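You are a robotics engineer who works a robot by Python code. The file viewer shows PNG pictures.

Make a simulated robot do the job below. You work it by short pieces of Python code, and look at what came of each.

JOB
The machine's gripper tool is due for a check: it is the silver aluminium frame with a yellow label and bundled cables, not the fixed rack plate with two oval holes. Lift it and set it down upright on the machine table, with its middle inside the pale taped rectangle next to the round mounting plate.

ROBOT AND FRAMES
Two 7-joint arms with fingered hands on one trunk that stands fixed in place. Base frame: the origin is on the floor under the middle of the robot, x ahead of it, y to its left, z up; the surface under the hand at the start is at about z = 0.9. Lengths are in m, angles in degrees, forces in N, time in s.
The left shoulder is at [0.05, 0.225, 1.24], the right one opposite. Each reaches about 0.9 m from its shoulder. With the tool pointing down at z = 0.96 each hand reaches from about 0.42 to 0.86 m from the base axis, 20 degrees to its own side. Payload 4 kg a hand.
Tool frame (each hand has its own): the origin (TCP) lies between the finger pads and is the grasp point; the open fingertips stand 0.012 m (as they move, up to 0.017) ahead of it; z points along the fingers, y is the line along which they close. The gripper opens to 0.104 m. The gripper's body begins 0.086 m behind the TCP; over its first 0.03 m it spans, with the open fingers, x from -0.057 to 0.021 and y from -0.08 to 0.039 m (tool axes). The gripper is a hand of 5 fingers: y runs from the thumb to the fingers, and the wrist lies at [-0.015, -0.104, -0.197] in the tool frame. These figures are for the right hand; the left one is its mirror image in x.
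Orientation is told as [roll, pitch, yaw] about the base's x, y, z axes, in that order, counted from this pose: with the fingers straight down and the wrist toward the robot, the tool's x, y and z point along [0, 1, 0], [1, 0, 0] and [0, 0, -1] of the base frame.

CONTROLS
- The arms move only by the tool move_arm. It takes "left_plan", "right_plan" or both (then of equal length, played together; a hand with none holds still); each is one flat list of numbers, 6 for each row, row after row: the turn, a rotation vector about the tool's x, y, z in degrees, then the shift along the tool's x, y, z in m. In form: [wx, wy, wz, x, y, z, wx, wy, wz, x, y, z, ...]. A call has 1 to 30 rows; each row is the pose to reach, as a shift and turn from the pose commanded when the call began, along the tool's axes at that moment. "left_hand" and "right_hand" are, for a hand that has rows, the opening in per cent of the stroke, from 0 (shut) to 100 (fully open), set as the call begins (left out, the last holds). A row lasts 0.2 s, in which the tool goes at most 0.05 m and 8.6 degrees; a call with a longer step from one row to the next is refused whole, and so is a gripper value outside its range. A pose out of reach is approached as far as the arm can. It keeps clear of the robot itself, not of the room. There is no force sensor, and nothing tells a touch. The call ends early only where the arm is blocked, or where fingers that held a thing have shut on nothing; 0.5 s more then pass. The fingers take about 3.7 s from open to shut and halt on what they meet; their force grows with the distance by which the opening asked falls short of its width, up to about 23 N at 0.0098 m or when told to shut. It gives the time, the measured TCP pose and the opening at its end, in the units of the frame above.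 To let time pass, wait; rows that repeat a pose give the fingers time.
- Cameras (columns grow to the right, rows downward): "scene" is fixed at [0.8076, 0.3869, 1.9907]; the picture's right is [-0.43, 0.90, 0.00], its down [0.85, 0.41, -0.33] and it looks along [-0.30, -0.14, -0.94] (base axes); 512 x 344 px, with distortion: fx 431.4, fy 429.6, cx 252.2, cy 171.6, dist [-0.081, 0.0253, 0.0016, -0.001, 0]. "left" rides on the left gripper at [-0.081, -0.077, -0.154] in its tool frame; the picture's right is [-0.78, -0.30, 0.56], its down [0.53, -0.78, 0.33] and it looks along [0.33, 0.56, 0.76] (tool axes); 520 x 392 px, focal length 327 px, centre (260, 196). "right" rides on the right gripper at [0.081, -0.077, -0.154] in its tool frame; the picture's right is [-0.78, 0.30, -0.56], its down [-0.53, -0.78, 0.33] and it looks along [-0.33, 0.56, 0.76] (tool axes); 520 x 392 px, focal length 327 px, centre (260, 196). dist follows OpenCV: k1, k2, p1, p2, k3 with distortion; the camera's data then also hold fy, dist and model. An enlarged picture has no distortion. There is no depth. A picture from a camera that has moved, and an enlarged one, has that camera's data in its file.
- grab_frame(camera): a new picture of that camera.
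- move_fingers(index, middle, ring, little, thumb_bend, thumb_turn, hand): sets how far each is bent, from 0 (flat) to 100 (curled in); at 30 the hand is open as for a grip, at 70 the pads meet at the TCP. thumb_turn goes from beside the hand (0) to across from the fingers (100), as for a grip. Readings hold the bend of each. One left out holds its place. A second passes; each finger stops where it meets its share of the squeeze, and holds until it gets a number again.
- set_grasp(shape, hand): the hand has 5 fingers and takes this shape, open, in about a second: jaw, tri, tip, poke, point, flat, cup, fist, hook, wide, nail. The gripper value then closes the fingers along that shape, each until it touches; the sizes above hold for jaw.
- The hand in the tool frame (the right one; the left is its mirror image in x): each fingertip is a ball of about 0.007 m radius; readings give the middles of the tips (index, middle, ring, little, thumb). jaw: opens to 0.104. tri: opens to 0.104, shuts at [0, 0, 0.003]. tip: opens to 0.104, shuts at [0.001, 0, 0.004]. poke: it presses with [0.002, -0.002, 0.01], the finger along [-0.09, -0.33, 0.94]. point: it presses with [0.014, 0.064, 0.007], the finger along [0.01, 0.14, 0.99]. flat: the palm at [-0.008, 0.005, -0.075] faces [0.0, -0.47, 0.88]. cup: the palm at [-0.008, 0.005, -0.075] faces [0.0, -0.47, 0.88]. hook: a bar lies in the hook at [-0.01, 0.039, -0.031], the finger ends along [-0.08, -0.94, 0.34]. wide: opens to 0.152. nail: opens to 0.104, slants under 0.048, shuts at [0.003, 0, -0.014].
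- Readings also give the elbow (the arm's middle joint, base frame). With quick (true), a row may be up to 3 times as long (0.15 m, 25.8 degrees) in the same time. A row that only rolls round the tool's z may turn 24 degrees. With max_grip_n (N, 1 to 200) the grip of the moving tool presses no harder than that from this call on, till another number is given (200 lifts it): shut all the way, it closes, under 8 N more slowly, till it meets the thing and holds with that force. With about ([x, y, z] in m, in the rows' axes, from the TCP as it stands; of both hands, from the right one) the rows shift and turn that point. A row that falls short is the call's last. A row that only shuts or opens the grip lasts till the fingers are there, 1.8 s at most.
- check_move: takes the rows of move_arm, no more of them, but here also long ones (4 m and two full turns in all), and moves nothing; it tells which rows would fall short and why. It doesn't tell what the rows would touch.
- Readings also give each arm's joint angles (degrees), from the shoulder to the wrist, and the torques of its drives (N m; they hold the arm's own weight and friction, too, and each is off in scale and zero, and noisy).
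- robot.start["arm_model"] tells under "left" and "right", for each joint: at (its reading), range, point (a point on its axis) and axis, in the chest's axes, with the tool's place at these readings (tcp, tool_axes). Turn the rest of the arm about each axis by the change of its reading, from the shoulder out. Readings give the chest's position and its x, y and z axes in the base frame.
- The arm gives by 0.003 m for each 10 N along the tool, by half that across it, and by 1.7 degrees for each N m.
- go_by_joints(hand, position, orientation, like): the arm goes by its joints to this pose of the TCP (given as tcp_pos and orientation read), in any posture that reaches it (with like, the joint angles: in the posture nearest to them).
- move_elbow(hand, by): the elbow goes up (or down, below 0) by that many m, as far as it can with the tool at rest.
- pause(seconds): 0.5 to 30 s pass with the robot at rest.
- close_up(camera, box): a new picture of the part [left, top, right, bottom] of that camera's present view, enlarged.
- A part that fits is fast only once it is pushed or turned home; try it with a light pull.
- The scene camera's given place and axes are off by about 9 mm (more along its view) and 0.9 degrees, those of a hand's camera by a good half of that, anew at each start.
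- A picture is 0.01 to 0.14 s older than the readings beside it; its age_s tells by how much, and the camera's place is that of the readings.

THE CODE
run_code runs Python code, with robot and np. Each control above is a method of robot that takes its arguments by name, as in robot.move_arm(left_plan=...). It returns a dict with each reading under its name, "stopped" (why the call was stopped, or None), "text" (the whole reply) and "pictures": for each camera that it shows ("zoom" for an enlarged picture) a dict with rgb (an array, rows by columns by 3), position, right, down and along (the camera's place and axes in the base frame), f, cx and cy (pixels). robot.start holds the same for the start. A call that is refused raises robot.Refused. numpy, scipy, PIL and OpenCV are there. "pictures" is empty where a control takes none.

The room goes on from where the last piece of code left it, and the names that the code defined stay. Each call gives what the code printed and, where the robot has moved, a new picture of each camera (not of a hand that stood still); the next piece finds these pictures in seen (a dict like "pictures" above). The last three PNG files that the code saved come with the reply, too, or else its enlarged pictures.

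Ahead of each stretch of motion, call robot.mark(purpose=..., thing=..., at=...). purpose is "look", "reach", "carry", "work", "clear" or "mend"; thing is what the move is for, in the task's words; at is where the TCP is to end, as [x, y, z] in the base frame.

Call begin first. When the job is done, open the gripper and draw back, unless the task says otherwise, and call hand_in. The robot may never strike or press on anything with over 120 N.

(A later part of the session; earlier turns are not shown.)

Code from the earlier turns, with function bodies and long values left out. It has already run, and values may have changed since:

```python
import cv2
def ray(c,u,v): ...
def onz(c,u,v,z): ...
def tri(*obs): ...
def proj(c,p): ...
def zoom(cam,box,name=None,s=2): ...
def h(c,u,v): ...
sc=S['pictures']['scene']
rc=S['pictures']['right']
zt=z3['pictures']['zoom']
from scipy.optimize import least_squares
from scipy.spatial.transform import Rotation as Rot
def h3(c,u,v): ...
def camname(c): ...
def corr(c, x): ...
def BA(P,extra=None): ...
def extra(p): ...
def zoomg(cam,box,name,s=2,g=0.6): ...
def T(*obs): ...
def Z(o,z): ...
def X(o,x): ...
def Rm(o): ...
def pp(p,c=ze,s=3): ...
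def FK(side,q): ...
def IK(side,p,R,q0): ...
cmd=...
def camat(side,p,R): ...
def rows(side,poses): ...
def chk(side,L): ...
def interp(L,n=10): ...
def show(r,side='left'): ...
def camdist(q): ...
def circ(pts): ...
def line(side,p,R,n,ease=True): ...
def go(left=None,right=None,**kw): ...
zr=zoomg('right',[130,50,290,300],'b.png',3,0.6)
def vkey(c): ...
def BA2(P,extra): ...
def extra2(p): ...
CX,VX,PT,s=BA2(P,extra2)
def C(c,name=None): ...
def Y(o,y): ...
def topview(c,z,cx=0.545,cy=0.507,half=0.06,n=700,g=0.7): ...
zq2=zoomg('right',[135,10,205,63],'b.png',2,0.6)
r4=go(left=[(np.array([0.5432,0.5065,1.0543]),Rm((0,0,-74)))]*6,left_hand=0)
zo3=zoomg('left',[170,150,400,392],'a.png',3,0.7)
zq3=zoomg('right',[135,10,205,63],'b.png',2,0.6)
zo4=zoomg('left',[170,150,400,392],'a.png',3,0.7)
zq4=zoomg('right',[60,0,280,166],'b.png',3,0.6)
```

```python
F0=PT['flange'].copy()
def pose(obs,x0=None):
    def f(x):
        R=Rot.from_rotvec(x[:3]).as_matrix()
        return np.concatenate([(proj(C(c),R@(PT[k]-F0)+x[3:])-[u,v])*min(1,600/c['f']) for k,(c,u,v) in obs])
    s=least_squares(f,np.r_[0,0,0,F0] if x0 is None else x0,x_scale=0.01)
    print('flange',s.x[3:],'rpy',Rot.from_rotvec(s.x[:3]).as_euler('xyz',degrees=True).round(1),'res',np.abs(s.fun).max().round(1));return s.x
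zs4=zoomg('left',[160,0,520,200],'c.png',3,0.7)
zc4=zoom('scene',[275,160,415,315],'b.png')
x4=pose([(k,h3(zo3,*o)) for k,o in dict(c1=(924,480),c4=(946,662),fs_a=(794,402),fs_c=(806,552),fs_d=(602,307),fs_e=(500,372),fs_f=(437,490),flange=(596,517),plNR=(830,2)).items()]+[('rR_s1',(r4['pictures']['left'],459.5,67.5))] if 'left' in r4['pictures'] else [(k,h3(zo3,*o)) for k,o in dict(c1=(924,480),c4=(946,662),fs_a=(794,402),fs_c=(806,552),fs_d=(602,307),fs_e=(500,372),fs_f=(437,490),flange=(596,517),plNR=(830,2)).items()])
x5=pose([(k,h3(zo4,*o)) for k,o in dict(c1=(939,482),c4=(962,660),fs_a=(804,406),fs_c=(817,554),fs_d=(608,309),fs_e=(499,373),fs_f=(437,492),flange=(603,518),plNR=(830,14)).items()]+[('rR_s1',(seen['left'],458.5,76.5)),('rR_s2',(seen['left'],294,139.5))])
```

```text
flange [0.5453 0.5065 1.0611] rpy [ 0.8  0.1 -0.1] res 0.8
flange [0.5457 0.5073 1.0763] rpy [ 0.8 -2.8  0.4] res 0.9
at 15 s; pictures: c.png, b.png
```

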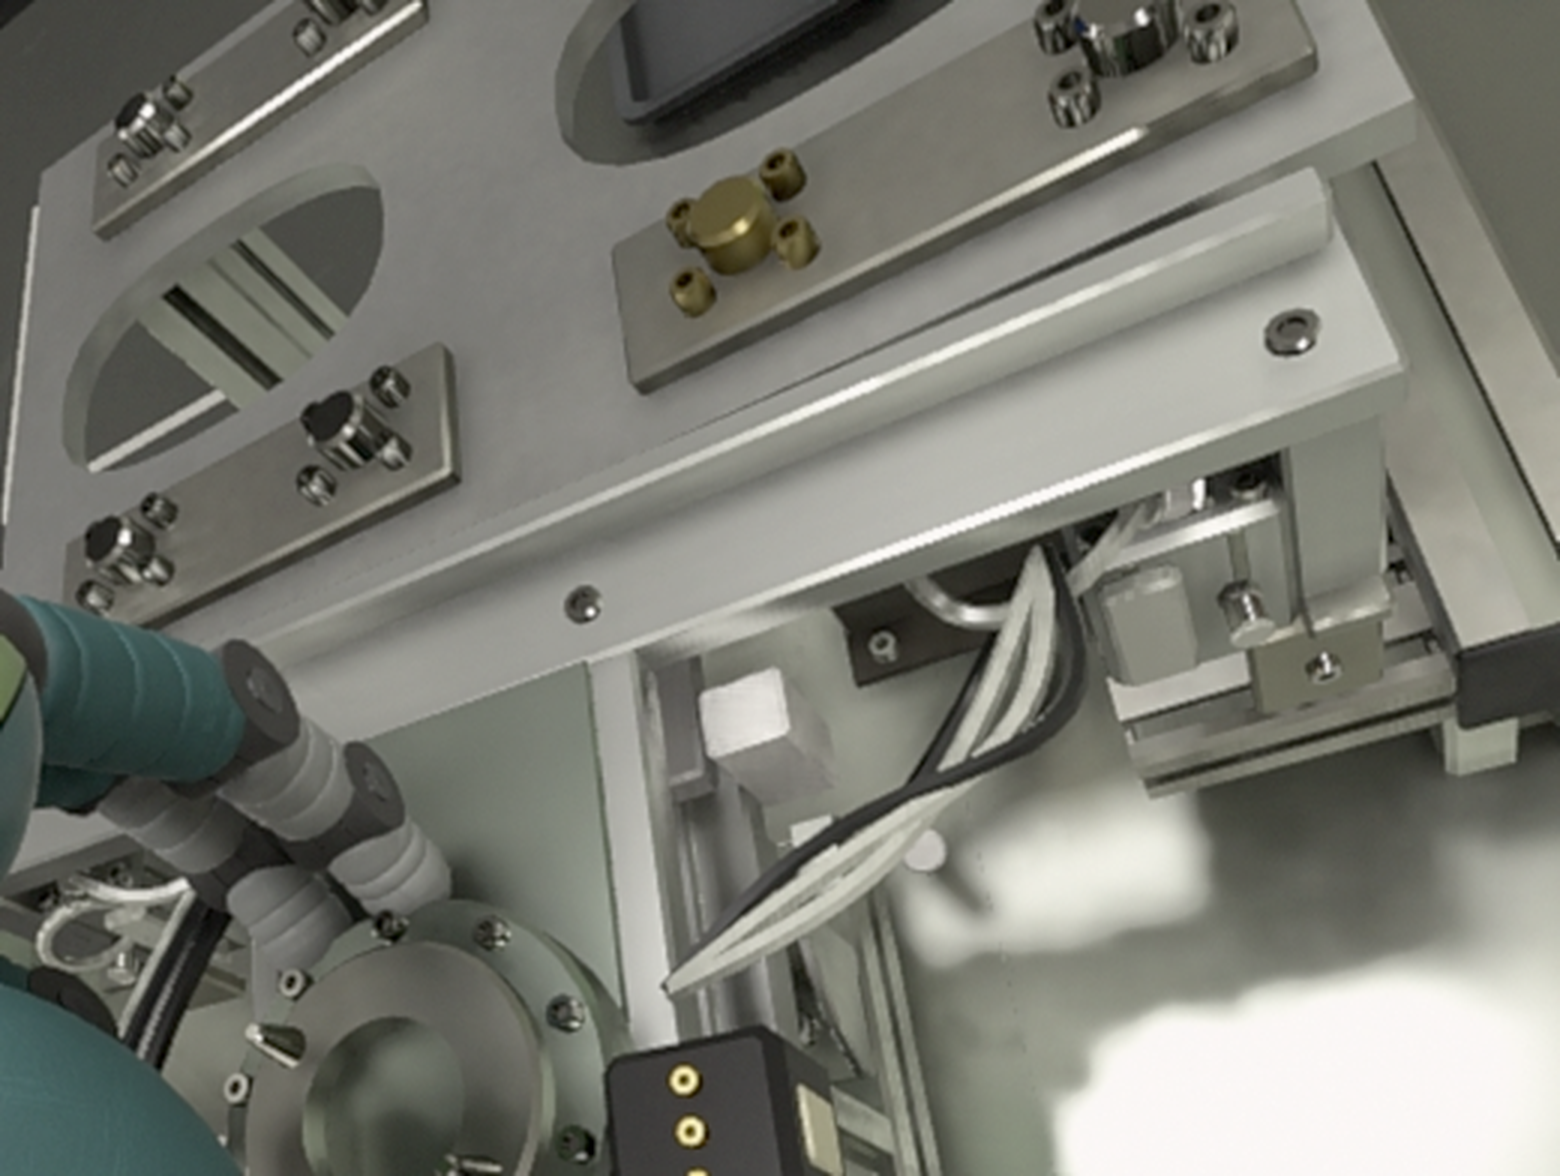

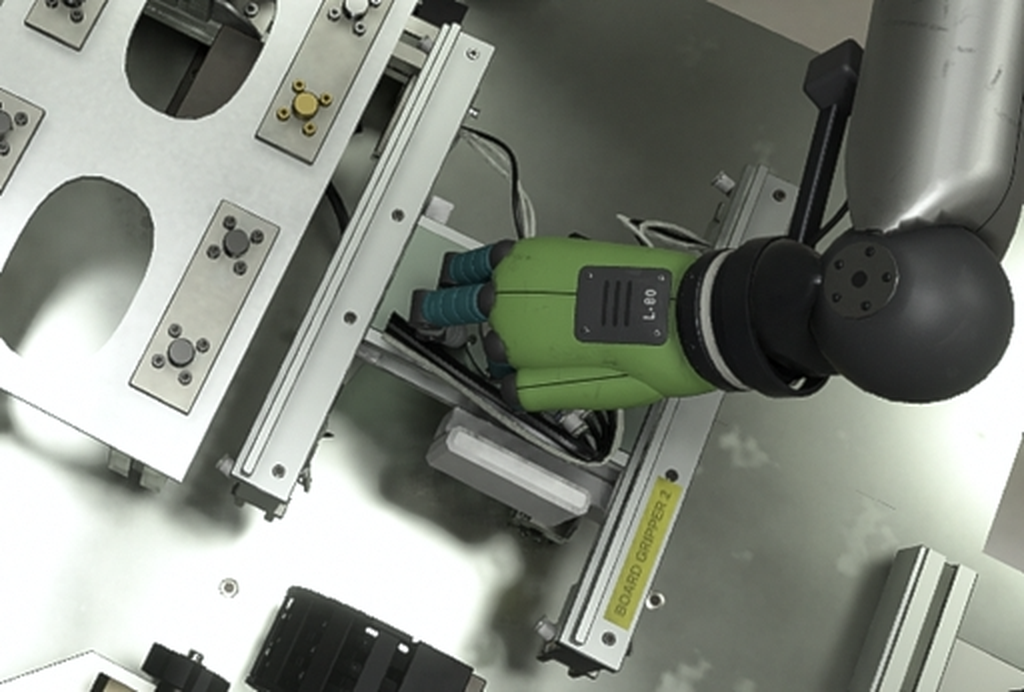

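```python
FE=dict(c1=(939,482),c4=(962,660),fs_a=(804,406),fs_c=(817,554),fs_d=(608,309),plNR=(860,40))
def track(c0,c1,u,v,w=12,s=25):
    a=cv2.cvtColor(c0['rgb'],cv2.COLOR_RGB2GRAY);b=cv2.cvtColor(c1['rgb'],cv2.COLOR_RGB2GRAY)
    a=cv2.copyMakeBorder(a,60,60,60,60,cv2.BORDER_REPLICATE);b=cv2.copyMakeBorder(b,60,60,60,60,cv2.BORDER_REPLICATE)
    ui,vi=int(round(u))+60,int(round(v))+60
    m=cv2.matchTemplate(b[vi-w-s:vi+w+s+1,ui-w-s:ui+w+s+1],a[vi-w:vi+w+1,ui-w:ui+w+1],cv2.TM_CCOEFF_NORMED)
    m=cv2.resize(m,None,fx=5,fy=5,interpolation=cv2.INTER_CUBIC);_,q,_,l=cv2.minMaxLoc(m)
    return round((l[0]-2)/5-s,1),round((l[1]-2)/5-s,1),round(q,2)
r=robot.pause(seconds=1.5);show(r)
zo5=zoomg('left',[170,150,400,392],'a.png',2,0.7)
zs5=robot.close_up(camera='left',box=[160,0,520,200])['pictures']['zoom']
for k,o in FE.items(): print(k,track(zo4,zo5,*h3(zo4,*o)[1:]))
print(track(zs4,zs5,*h3(zs4,1292,332)[1:]),track(zs4,zs5,*h3(zs4,583,604)[1:]))
```

```text
t 16.1 stopped None
  tcp_pos [0.5436, 0.5071, 1.0715]
  orientation [0.1, 0.1, -73.9]
  grip_width 0.0512
  bend [49.0, 48.0, 100.0, 100.0, 55.0, 100.0]
  fingertips [[-0.0087, 0.0352, 0.0042], [0.0091, 0.0364, 0.0042], [0.0242, -0.0036, -0.0668], [0.0374, -0.006, -0.071], [0.0, -0.0353, 0.0031]]
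  joint angles [109.2, 65.4, -116.6, 57.9, 138.5, -83.3, -86.8]
  joint torques [19.68, -6.68, 11.75, -1.1, 1.94, -0.12, 0.03]
  elbow [0.2059, 0.5374, 1.2856]
c1 (-0.6, -0.2, 1.0)
c4 (-3.2, -20.6, 1.0)
fs_a (-0.4, -0.2, 0.95)
fs_c (-0.2, 0.0, 0.96)
fs_d (-0.2, 0.4, 0.94)
plNR (-0.2, -0.6, 0.96)
(-0.2, -3.6, 0.99) (-0.4, -0.8, 0.99)
at 16 s; pictures: scene, a.png
```

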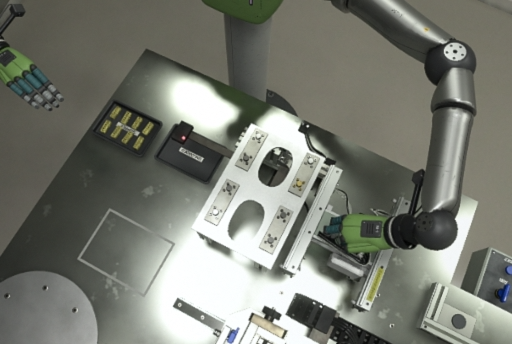

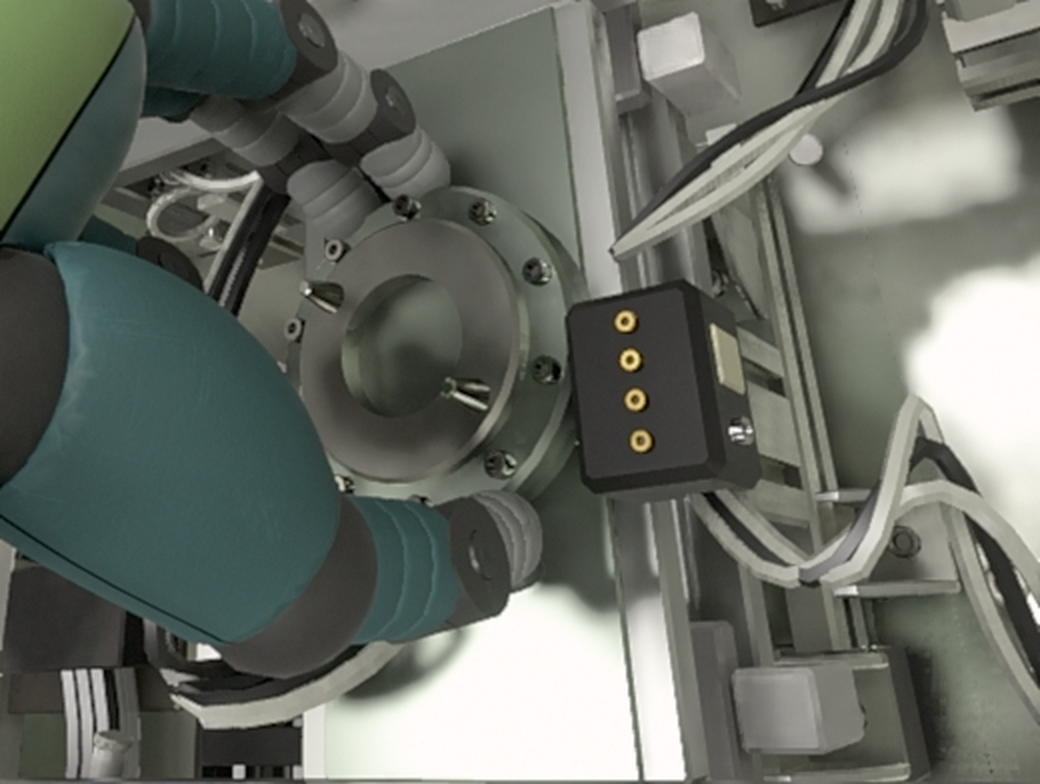

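```python
print(Y(h3(zs4,1262,712),0.44),Y(h3(zs4,1383,672),0.44),Y(h3(zs4,1383,672),0.43),Y(h3(zs4,1290,450),0.44))
r6=go(left=line('left',(0.5432,0.5068,1.155),Rm((0,0,-74)),10))
print(camdist(np.array(r6['left_joint angles'])))
zo6=zoomg('left',[170,150,400,392],'a.png',2,0.7)
for k,o in FE.items(): print(k,track(zo4,zo6,*h3(zo4,*o)[1:],s=10))
zq6=zoomg('right',[80,0,280,150],'b.png',3,0.6);zq6['name']='right'
```

```text
[0.4306 0.44   0.9671] [0.4121 0.44   0.9677] [0.4099 0.43   0.9461] [0.4194 0.44   1.042 ]
t 18.6 stopped None
  tcp_pos [0.5426, 0.5064, 1.1562]
  orientation [0.1, 0.1, -73.9]
  grip_width 0.0512
  bend [49.0, 48.0, 100.0, 100.0, 54.0, 100.0]
  fingertips [[-0.0087, 0.0352, 0.0042], [0.0079, 0.036, 0.0046], [0.0242, -0.0036, -0.0668], [0.0374, -0.006, -0.071], [0.0, -0.0353, 0.0031]]
  joint angles [117.5, 62.8, -116.1, 53.8, 137.4, -91.9, -82.3]
  joint torques [19.67, -9.68, 11.54, -1.25, 2.04, 0.0, 0.01]
  elbow [0.2114, 0.5263, 1.3129]
(np.float64(0.049), np.float64(0.127))
c1 (-0.2, 0.4, 1.0)
c4 (0.0, 0.6, 0.99)
fs_a (0.2, 0.4, 0.85)
fs_c (0.2, 0.8, 0.92)
fs_d (-0.2, 0.4, 0.91)
plNR (0.4, -0.4, 0.95)
at 19 s; pictures: scene, left, a.png, b.png
```

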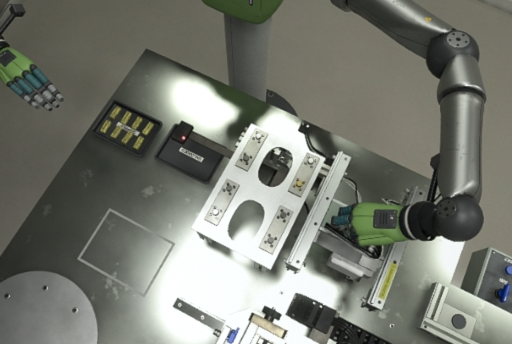

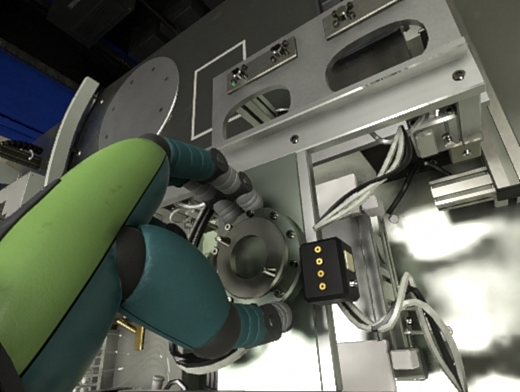

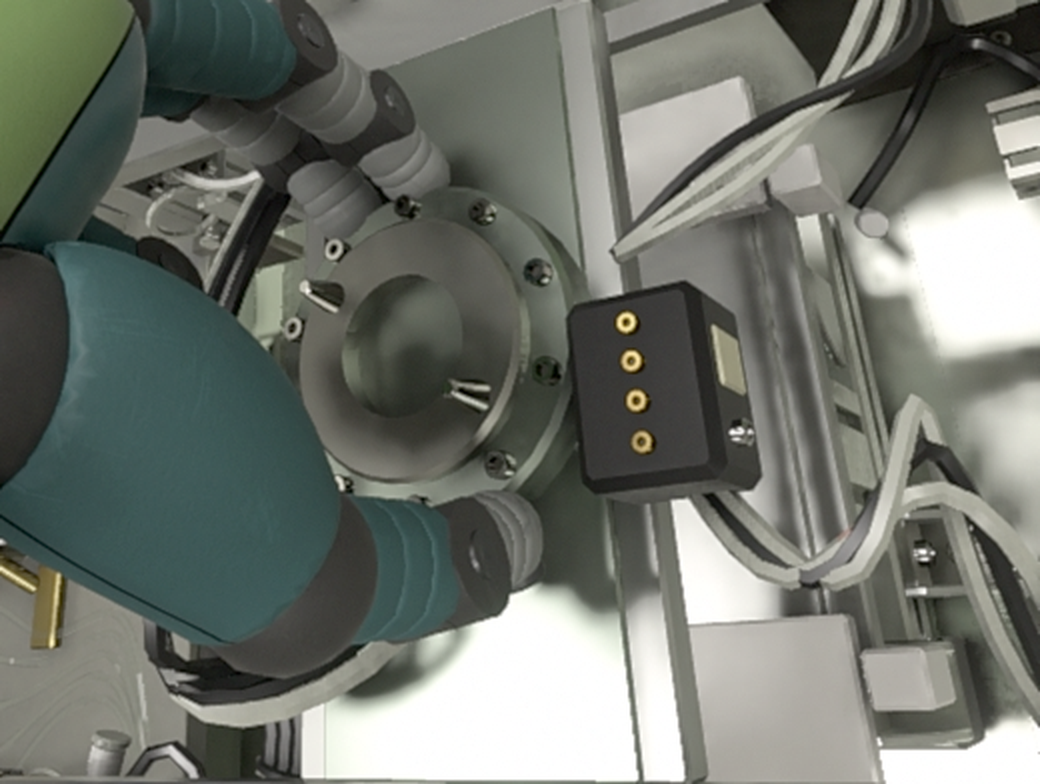

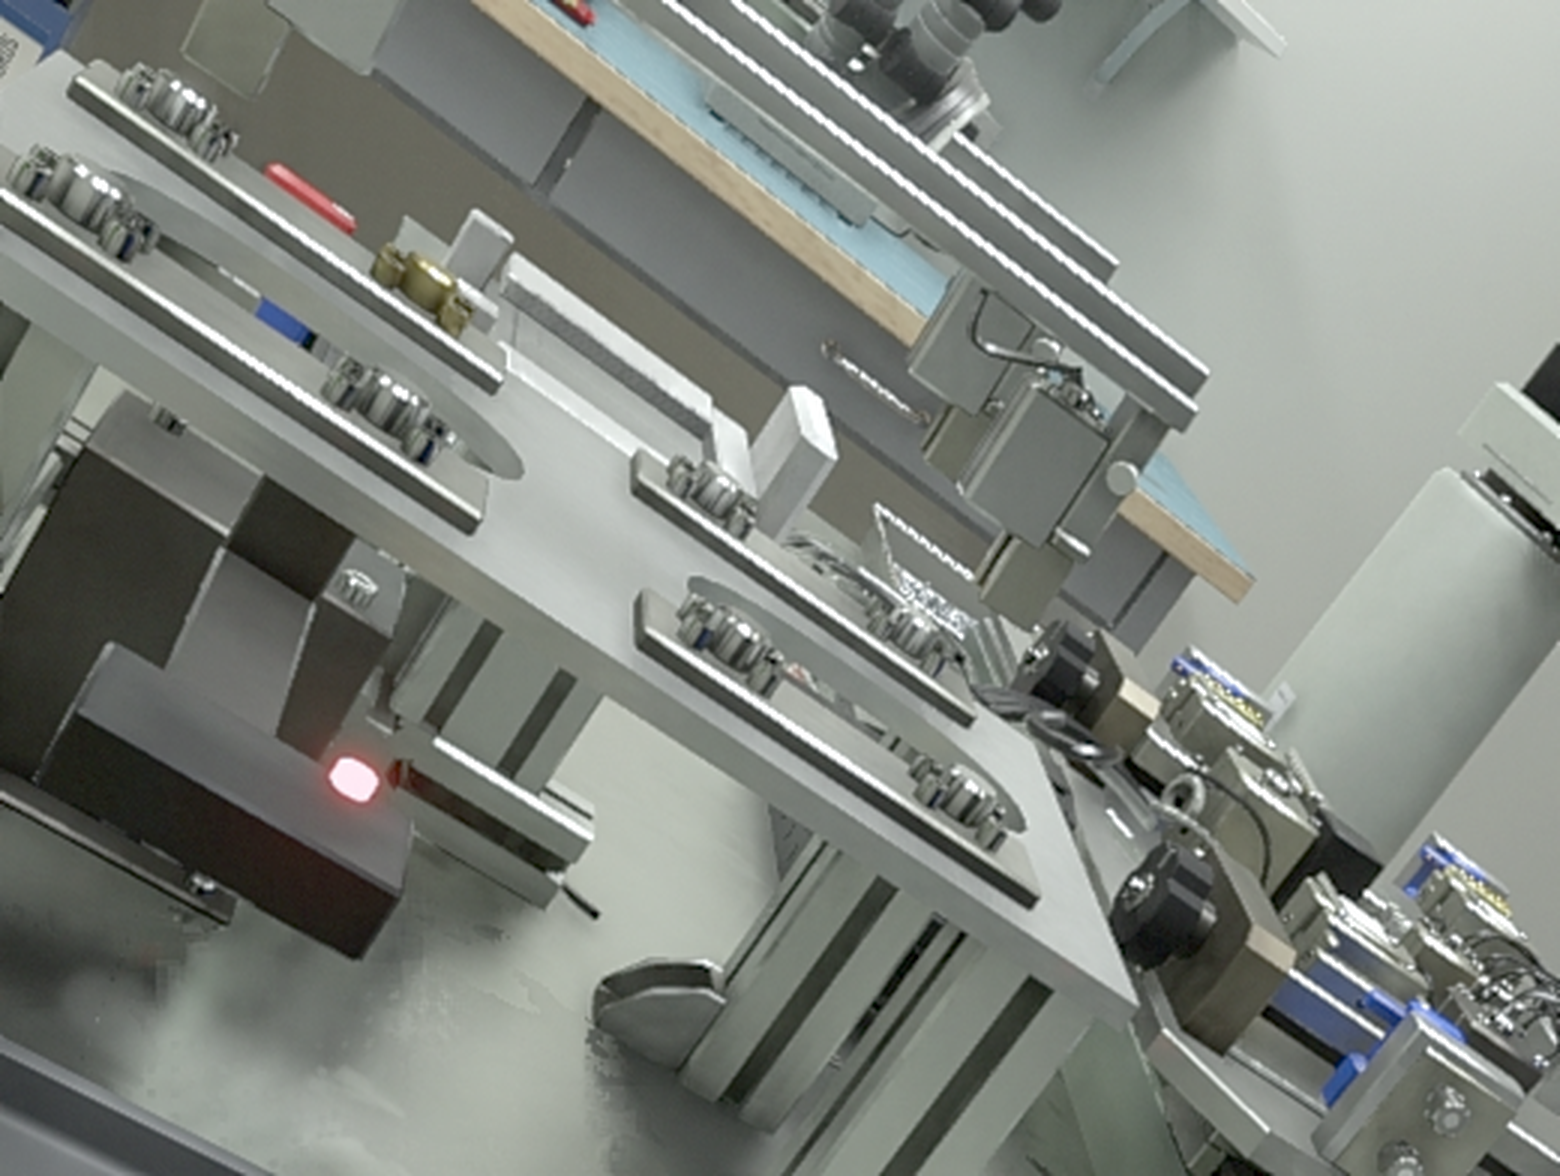

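```python
for y in (0.42,0.43,0.44): print(y,[Y(h3(zq6,*o),y) for o in [(980,592),(1025,628),(183,55),(255,97),(1197,410)]])
print([Y(h3(zq6,*o),0.59) for o in [(925,455),(960,485)]])
zs6=zoomg('left',[380,50,520,190],'a.png',2,0.7)
def plan_carry(n=26):
    p0=cmd['left'][0];out=[]
    s=lambda t:(lambda a:3*a*a-2*a**3)(np.clip(t,0,1))
    for t in np.arange(1,n+1)/n:
        a=s((t-0.08)/0.92)
        B=np.array([p0[:2],[0.57,0.36],[0.70,0.10],[0.768,0.030]])
        xy=(1-a)**3*B[0]+3*a*(1-a)**2*B[1]+3*a*a*(1-a)*B[2]+a**3*B[3]
        z=p0[2]+(1.205-p0[2])*s(t/0.25)-0.02*s((t-0.85)/0.15)
        out.append((np.r_[xy,z],Rm((0,0,-74+56*s((t-0.1)/0.85)))))
    return out
PC=plan_carry()
q=np.array(r6['left_joint angles'])
for p,R in PC[1::2]:
    q,e=IK('left',p,R,q);print(p,q.round(0),round(e,1),camdist(q))
print(robot.check_move(left_plan=rows('left',PC+[(np.array([0.768,0.03,z]),PC[-1][1]) for z in (1.1,1.0,0.985)]))['text'])
print(np.mean([PT[k] for k in('t1','t2','t3','t4')],0))
```

```text
0.42 [array([0.654 , 0.42  , 1.0641]), array([0.6716, 0.42  , 1.0634]), array([0.413 , 0.42  , 1.0545]), array([0.4307, 0.42  , 1.0566]), array([0.676 , 0.42  , 1.1465])]
0.43 [array([0.6568, 0.43  , 1.0626]), array([0.6746, 0.43  , 1.0618]), array([0.4128, 0.43  , 1.0529]), array([0.4307, 0.43  , 1.055 ]), array([0.6791, 0.43  , 1.146 ])]
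0.44 [array([0.6597, 0.44  , 1.0611]), array([0.6776, 0.44  , 1.0603]), array([0.4126, 0.44  , 1.0512]), array([0.4308, 0.44  , 1.0534]), array([0.6822, 0.44  , 1.1455])]
[array([0.6584, 0.59  , 1.0659]), array([0.6743, 0.59  , 1.0649])]
[0.5432 0.5068 1.1663] [ 118.   62. -116.   53.  138.  -93.  -82.] 0.0 (np.float64(0.046), np.float64(0.126))
[0.5448 0.4986 1.1885] [ 120.   61. -116.   53.  137.  -94.  -80.] 0.0 (np.float64(0.046), np.float64(0.126))
[0.5505 0.4736 1.2042] [ 123.   61. -115.   57.  137.  -91.  -73.] 0.0 (np.float64(0.055), np.float64(0.131))
[0.5622 0.4323 1.205 ] [ 124.   61. -116.   65.  136.  -84.  -63.] 0.0 (np.float64(0.072), np.float64(0.143))
[0.5814 0.3767 1.205 ] [ 125.   58. -117.   72.  134.  -75.  -51.] 0.0 (np.float64(0.09), np.float64(0.164))
[0.6078 0.3108 1.205 ] [ 125.   53. -118.   76.  131.  -65.  -37.] 0.0 (np.float64(0.104), np.float64(0.191))
[0.6395 0.241  1.205 ] [ 125.   44. -121.   76.  128.  -57.  -22.] 0.0 (np.float64(0.109), np.float64(0.219))
[0.6732 0.1745 1.205 ] [ 125.   33. -123.   72.  126.  -51.   -9.] 0.0 (np.float64(0.107), np.float64(0.242))
[0.7051 0.1181 1.205 ] [ 123.   22. -125.   64.  125.  -49.    2.] 0.0 (np.float64(0.104), np.float64(0.256))
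[0.732  0.0759 1.205 ] [ 121.   13. -126.   55.  125.  -50.    8.] 0.0 (np.float64(0.101), np.float64(0.264))
[0.7518 0.0487 1.205 ] [ 118.    6. -127.   45.  126.  -53.   11.] 0.0 (np.float64(0.1), np.float64(0.267))
[0.7639 0.0344 1.1954] [ 115.    2. -127.   39.  126.  -53.   12.] 0.0 (np.float64(0.1), np.float64(0.268))
[0.768 0.03  1.185] [ 114.    1. -127.   38.  126.  -53.   12.] 0.0 (np.float64(0.1), np.float64(0.268))
every row is in reach
left fingertips at the last pose, as now bent (base frame): [[0.799, 0.011, 0.981], [0.805, 0.026, 0.981], [0.772, 0.055, 1.051], [0.774, 0.067, 1.056], [0.734, 0.041, 0.982]]
[0.78   0.0377 0.9028]
at 19 s; pictures: scene, a.png
```

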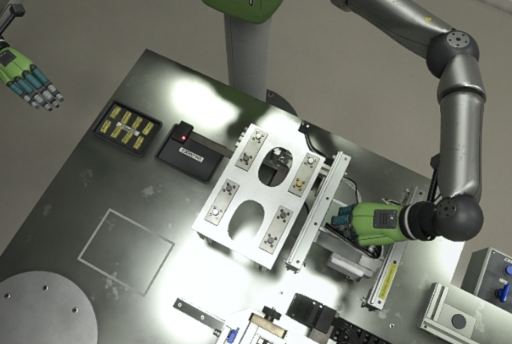

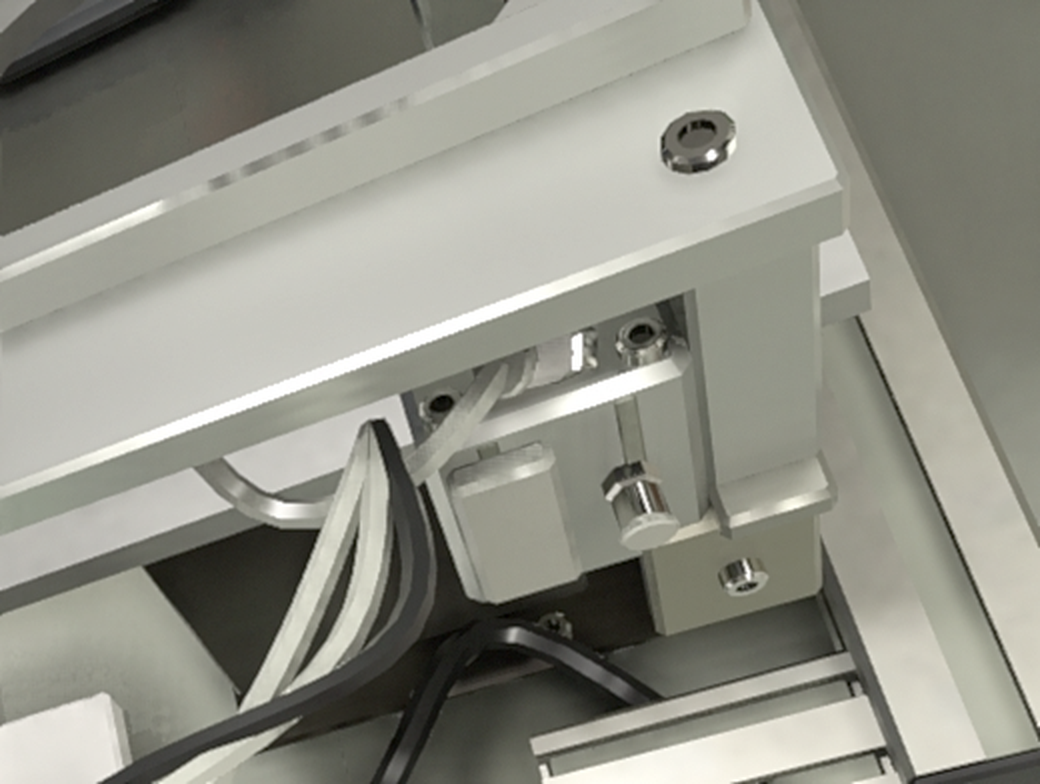

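```python
TG=np.array([0.776,0.035])
def plan_carry(n=28):
    p0=cmd['left'][0];out=[]
    s=lambda t:(lambda a:3*a*a-2*a**3)(np.clip(t,0,1))
    for t in np.arange(1,n+1)/n:
        a=s((t-0.1)/0.9)
        B=np.array([p0[:2],[0.57,0.36],[0.70,0.10],TG])
        xy=(1-a)**3*B[0]+3*a*(1-a)**2*B[1]+3*a*a*(1-a)*B[2]+a**3*B[3]
        z=p0[2]+(1.202-p0[2])*s(t/0.2)-0.03*s((t-0.85)/0.15)
        out.append((np.r_[xy,z],Rm((0,0,-74+56*s((t-0.12)/0.83)))))
    return out
PC=plan_carry()
print('tray',Z((sc,208,183),0.92),Z((sc,156,155),0.92),'plate',[Z((zt,*o),0.91) for o in [(130,252),(170,295),(187,340)]],'bar',Z((zt,388,287),0.955),Z((zt,373,312),0.955))
c_=robot.check_move(left_plan=rows('left',PC+[(np.r_[TG,z],PC[-1][1]) for z in (1.08,0.99)]))['text'];print(c_)
if 'every row is in reach' in c_:
    robot.mark(purpose='carry',thing="the machine's gripper tool",at=[0.776,0.035,1.0])
    r7=go(left=PC)
    z_=robot.close_up(camera='left',box=[170,150,400,392])['pictures']['zoom']
    tr=[track(zo4,z_,*h3(zo4,*o)[1:],s=10) for k,o in FE.items()];print(tr)
    if r7['stopped'] is None and abs(tr[0][0])<5 and abs(tr[0][1])<5 and tr[0][2]>0.9:
        r8=go(left=line('left',np.r_[TG,1.026],PC[-1][1],11))
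zq8=zoomg('right',[130,70,410,330],'b.png',3,0.6);zq8['name']='right'
zt8=zoomg('scene',[10,150,240,344],'a.png',3,0.8)
```

```text
tray [0.5341 0.1441 0.92  ] [ 0.5242 -0.0171  0.92  ] plate [array([ 0.9046, -0.0387,  0.91  ]), array([0.9225, 0.0199, 0.91  ]), array([0.9512, 0.0577, 0.91  ])] bar [0.8223 0.2183 0.955 ] [0.8483 0.2164 0.955 ]
every row is in reach
left fingertips at the last pose, as now bent (base frame): [[0.807, 0.016, 0.986], [0.813, 0.031, 0.986], [0.78, 0.06, 1.056], [0.782, 0.072, 1.061], [0.742, 0.046, 0.987]]
t 25.3 stopped None
  tcp_pos [0.776, 0.0338, 1.171]
  orientation [0.3, -0.1, -18.1]
  grip_width 0.0511
  bend [49.0, 48.0, 100.0, 100.0, 54.0, 100.0]
  fingertips [[-0.0087, 0.0352, 0.0042], [0.0079, 0.036, 0.0046], [0.0242, -0.0036, -0.0668], [0.0374, -0.006, -0.071], [0.0, -0.0353, 0.0031]]
  joint angles [110.2, 2.5, -119.3, 35.9, 116.5, -54.6, 12.6]
  joint torques [31.51, 2.14, 7.27, -5.79, -0.11, 1.96, 0.05]
  elbow [0.3812, 0.2197, 1.3531]
[(0.6, -0.4, 0.99), (1.2, -0.2, 0.99), (0.6, 0.0, 0.78), (1.0, -0.4, 0.5), (-0.4, 0.6, 0.76), (0.2, -0.2, 0.81)]
t 28.0 stopped None
  tcp_pos [0.7748, 0.0349, 1.0264]
  orientation [0.3, -0.1, -18.1]
  grip_width 0.0509
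  bend [49.0, 48.0, 100.0, 100.0, 54.0, 100.0]
  fingertips [[-0.0087, 0.0352, 0.0042], [0.0079, 0.036, 0.0046], [0.0242, -0.0036, -0.0668], [0.0374, -0.006, -0.071], [0.0, -0.0353, 0.0031]]
  joint angles [98.6, 5.6, -118.5, 43.4, 103.1, -42.7, 21.5]
  joint torques [31.65, 0.99, 8.71, -4.46, -0.09, 1.72, 0.02]
  elbow [0.3989, 0.2421, 1.2828]
at 28 s; pictures: scene, left, b.png, a.png
```

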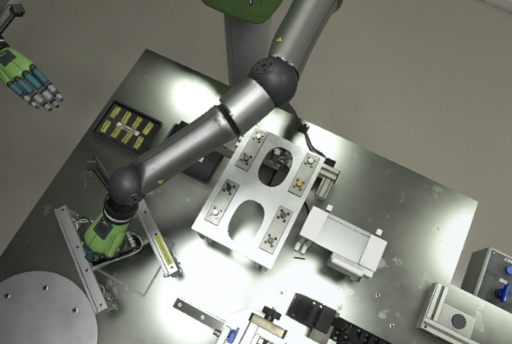

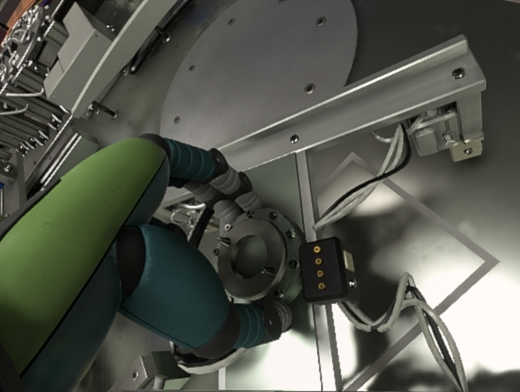

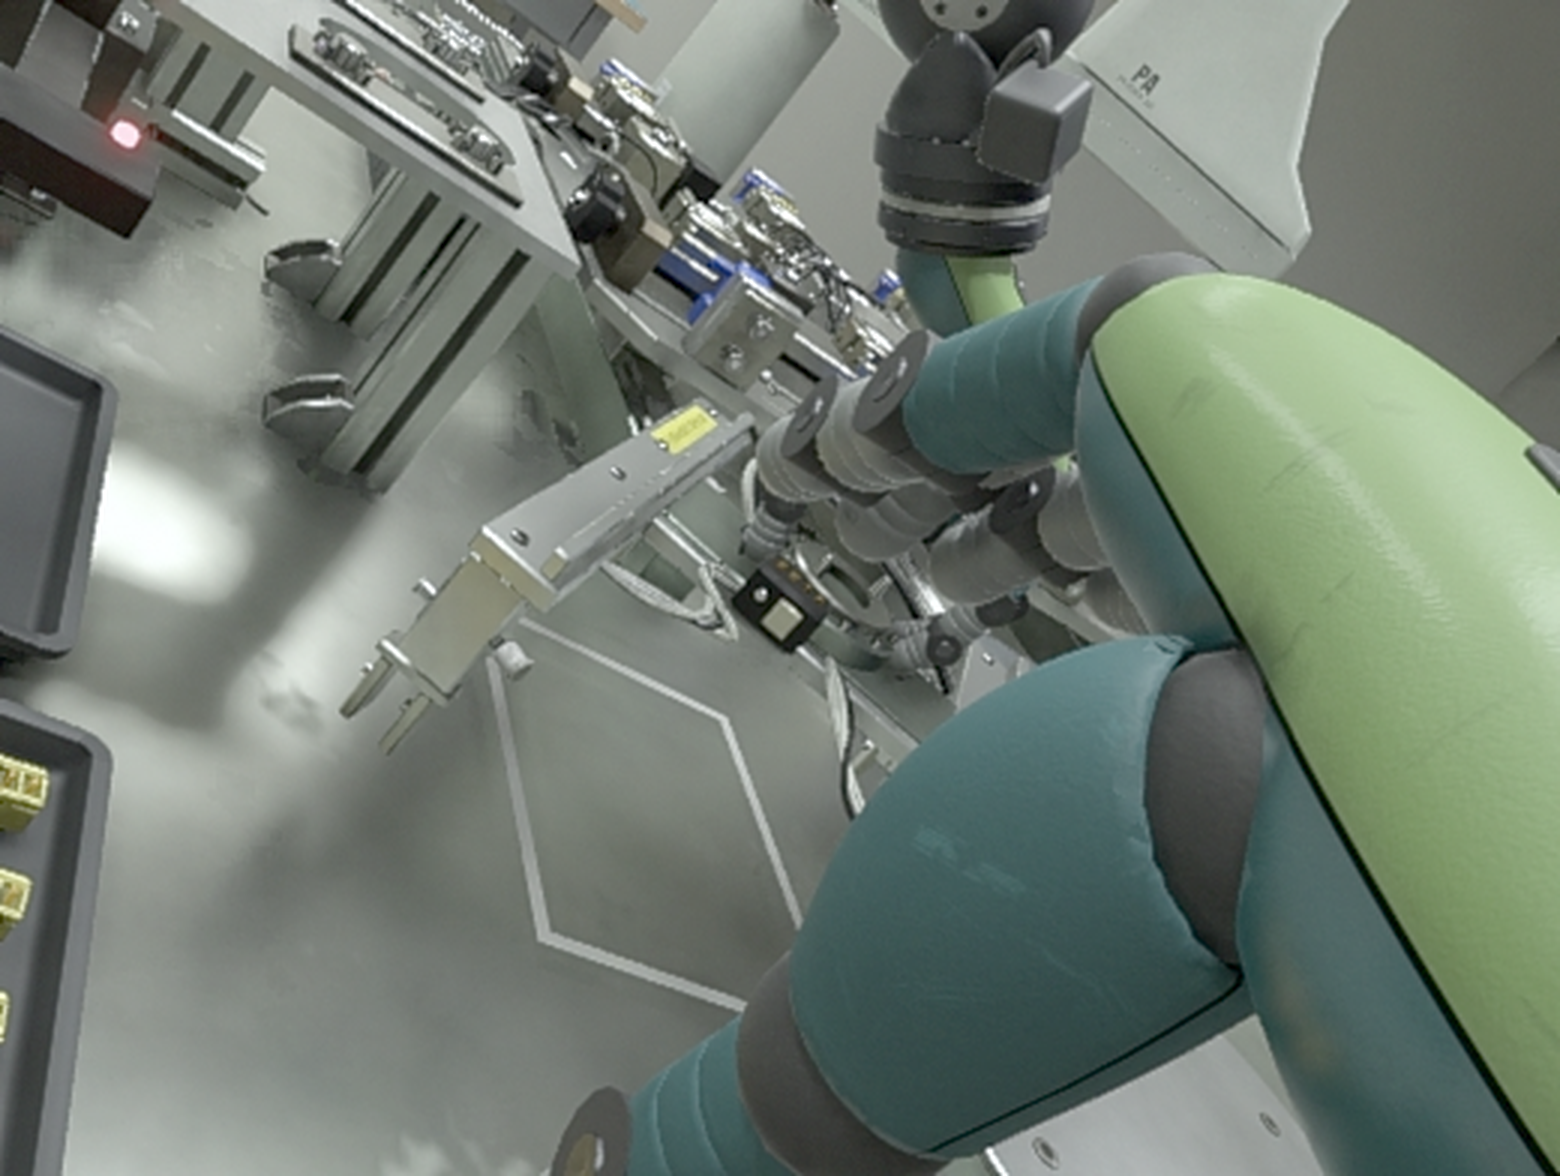

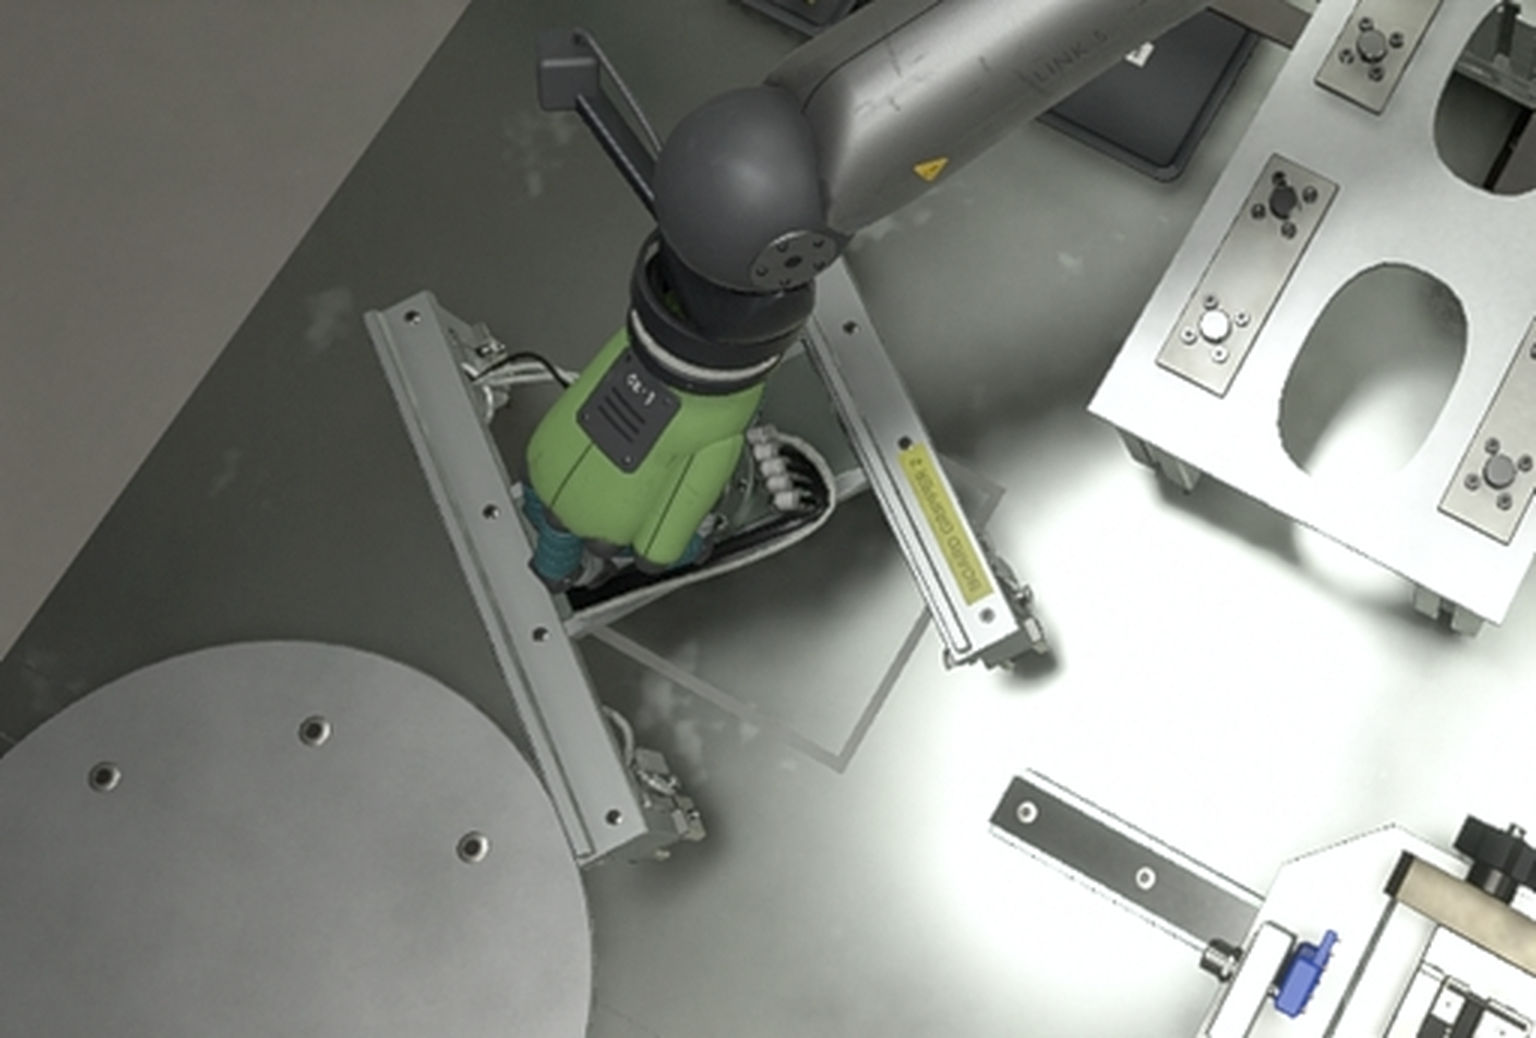

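```python
L8=seen['left']
zo8=zoomg('left',[280,30,520,392],'a.png',3,0.7)
x8=pose([(k,h3(zt8,*o)) for k,o in dict(rR_s1=(414,317),rR_s2=(491,511),rR_s3=(540,634),rR_s4=(614,817),rL_s2=(850,327),rL_s3=(905,442),rL_s4=(987,614)).items()]+[('rR_s1',(L8,458.5,73.5)),('rR_s2',(L8,294,139)),('c1',(L8,317.3,249.5)),('c4',(L8,322,285.7)),('rL_s2',h3(zq8,618,471)),('rL_s3',h3(zq8,664,444))],np.r_[0,0,1,0.776,0.035,1.03])
print('t1',T((zt,221,69),(rc,228,260),h3(zr,808,1078),(L8,500.5,261)),'t4',T((zt,141,193),(rc,281,211),(L8,354,151)))
R8=Rot.from_rotvec(x8[:3]).as_matrix()
nrm=R8@Rot.from_euler('z',-1.8,degrees=True).apply([1,0,0])
for dx in (-0.002,0.002):
    pt=R8@(PT['rR_s1']+[dx,0,0]-F0)+x8[3:]
    for o in [(345,716),(387,753),(483,527)]:
        oo,d=ray(C(zq8),*h3(zq8,*o)[1:]);w=oo+d*((pt-oo)@nrm)/(d@nrm);print(w,R8.T@(w-x8[3:]))
```

```text
flange [0.7765 0.0365 1.0307] rpy [ 1.1 -1.6 56.6] res 1.8
t1 (array([ 0.7035, -0.0599,  0.9016]), [0.0007541232638298671, 0.0016936672067114724, 0.00061556866640526, 0.002355954229366919]) t4 (array([ 0.8513, -0.0646,  0.9041]), [0.001145522879889281, 0.0016458943783204927, 0.0027056938233973797])
[ 0.6199 -0.0107  0.9247] [-0.1284  0.1028 -0.1045]
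[ 0.6346 -0.0211  0.9245] [-0.129   0.0848 -0.1043]
[ 0.6163 -0.0109  1.0073] [-0.1283  0.1072 -0.0219]
[ 0.6218 -0.0071  0.9221] [-0.1244  0.1032 -0.1072]
[ 0.6367 -0.0176  0.922 ] [-0.125  0.085 -0.107]
[ 0.6182 -0.0073  1.0055] [-0.1243  0.1077 -0.0238]
at 28 s; pictures: a.png
```

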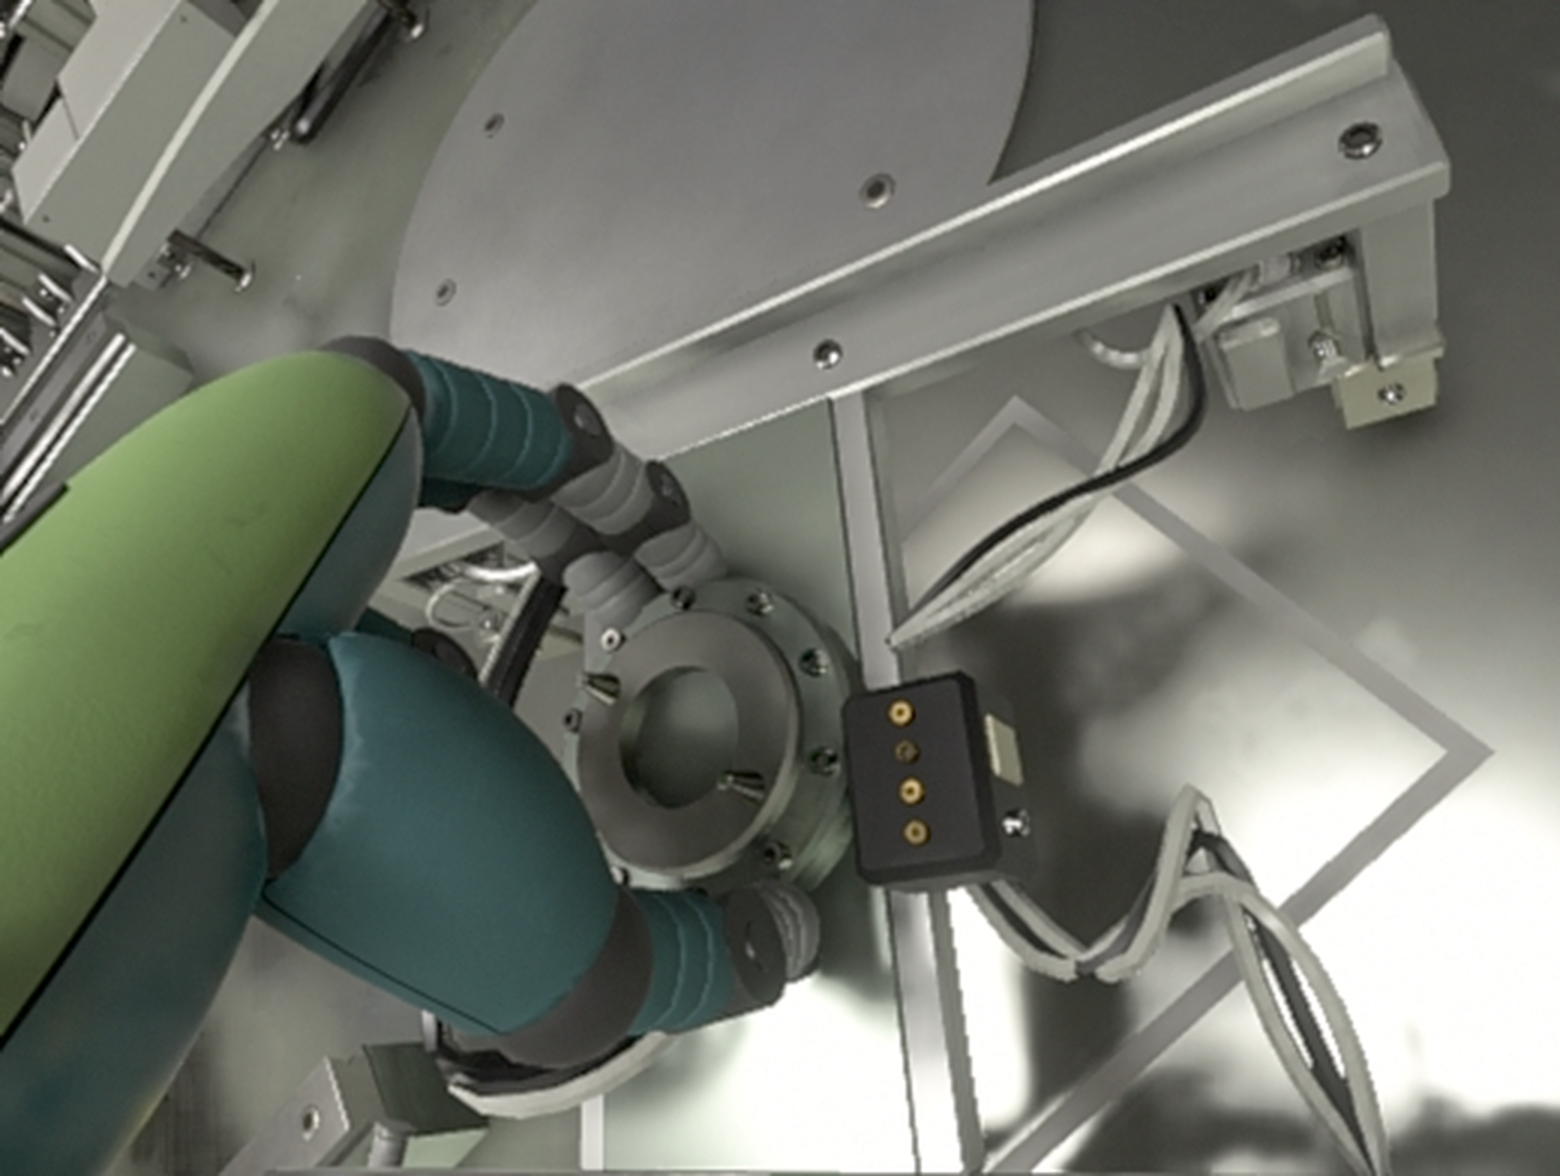

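```python
r9=go(left=line('left',np.r_[0.777,0.0355,1.0005],PC[-1][1],7))
zo9=zoomg('left',[280,30,520,392],'a.png',2,0.7)
zq9=zoomg('right',[150,180,290,290],'b.png',2,0.6);zq9['name']='right'
```

```text
t 29.6 stopped None
  tcp_pos [0.7784, 0.0359, 1.0006]
  orientation [0.3, -0.1, -18.1]
  grip_width 0.0509
  bend [49.0, 48.0, 100.0, 100.0, 54.0, 100.0]
  fingertips [[-0.0087, 0.0352, 0.0042], [0.0079, 0.036, 0.0046], [0.0242, -0.0036, -0.0668], [0.0374, -0.006, -0.071], [0.0, -0.0353, 0.0031]]
  joint angles [95.9, 5.2, -118.2, 41.9, 102.0, -41.1, 21.2]
  joint torques [31.16, -0.22, 9.15, -4.68, -0.08, 1.7, 0.0]
  elbow [0.3967, 0.237, 1.2665]
at 30 s; pictures: scene, left, a.png, b.png
```

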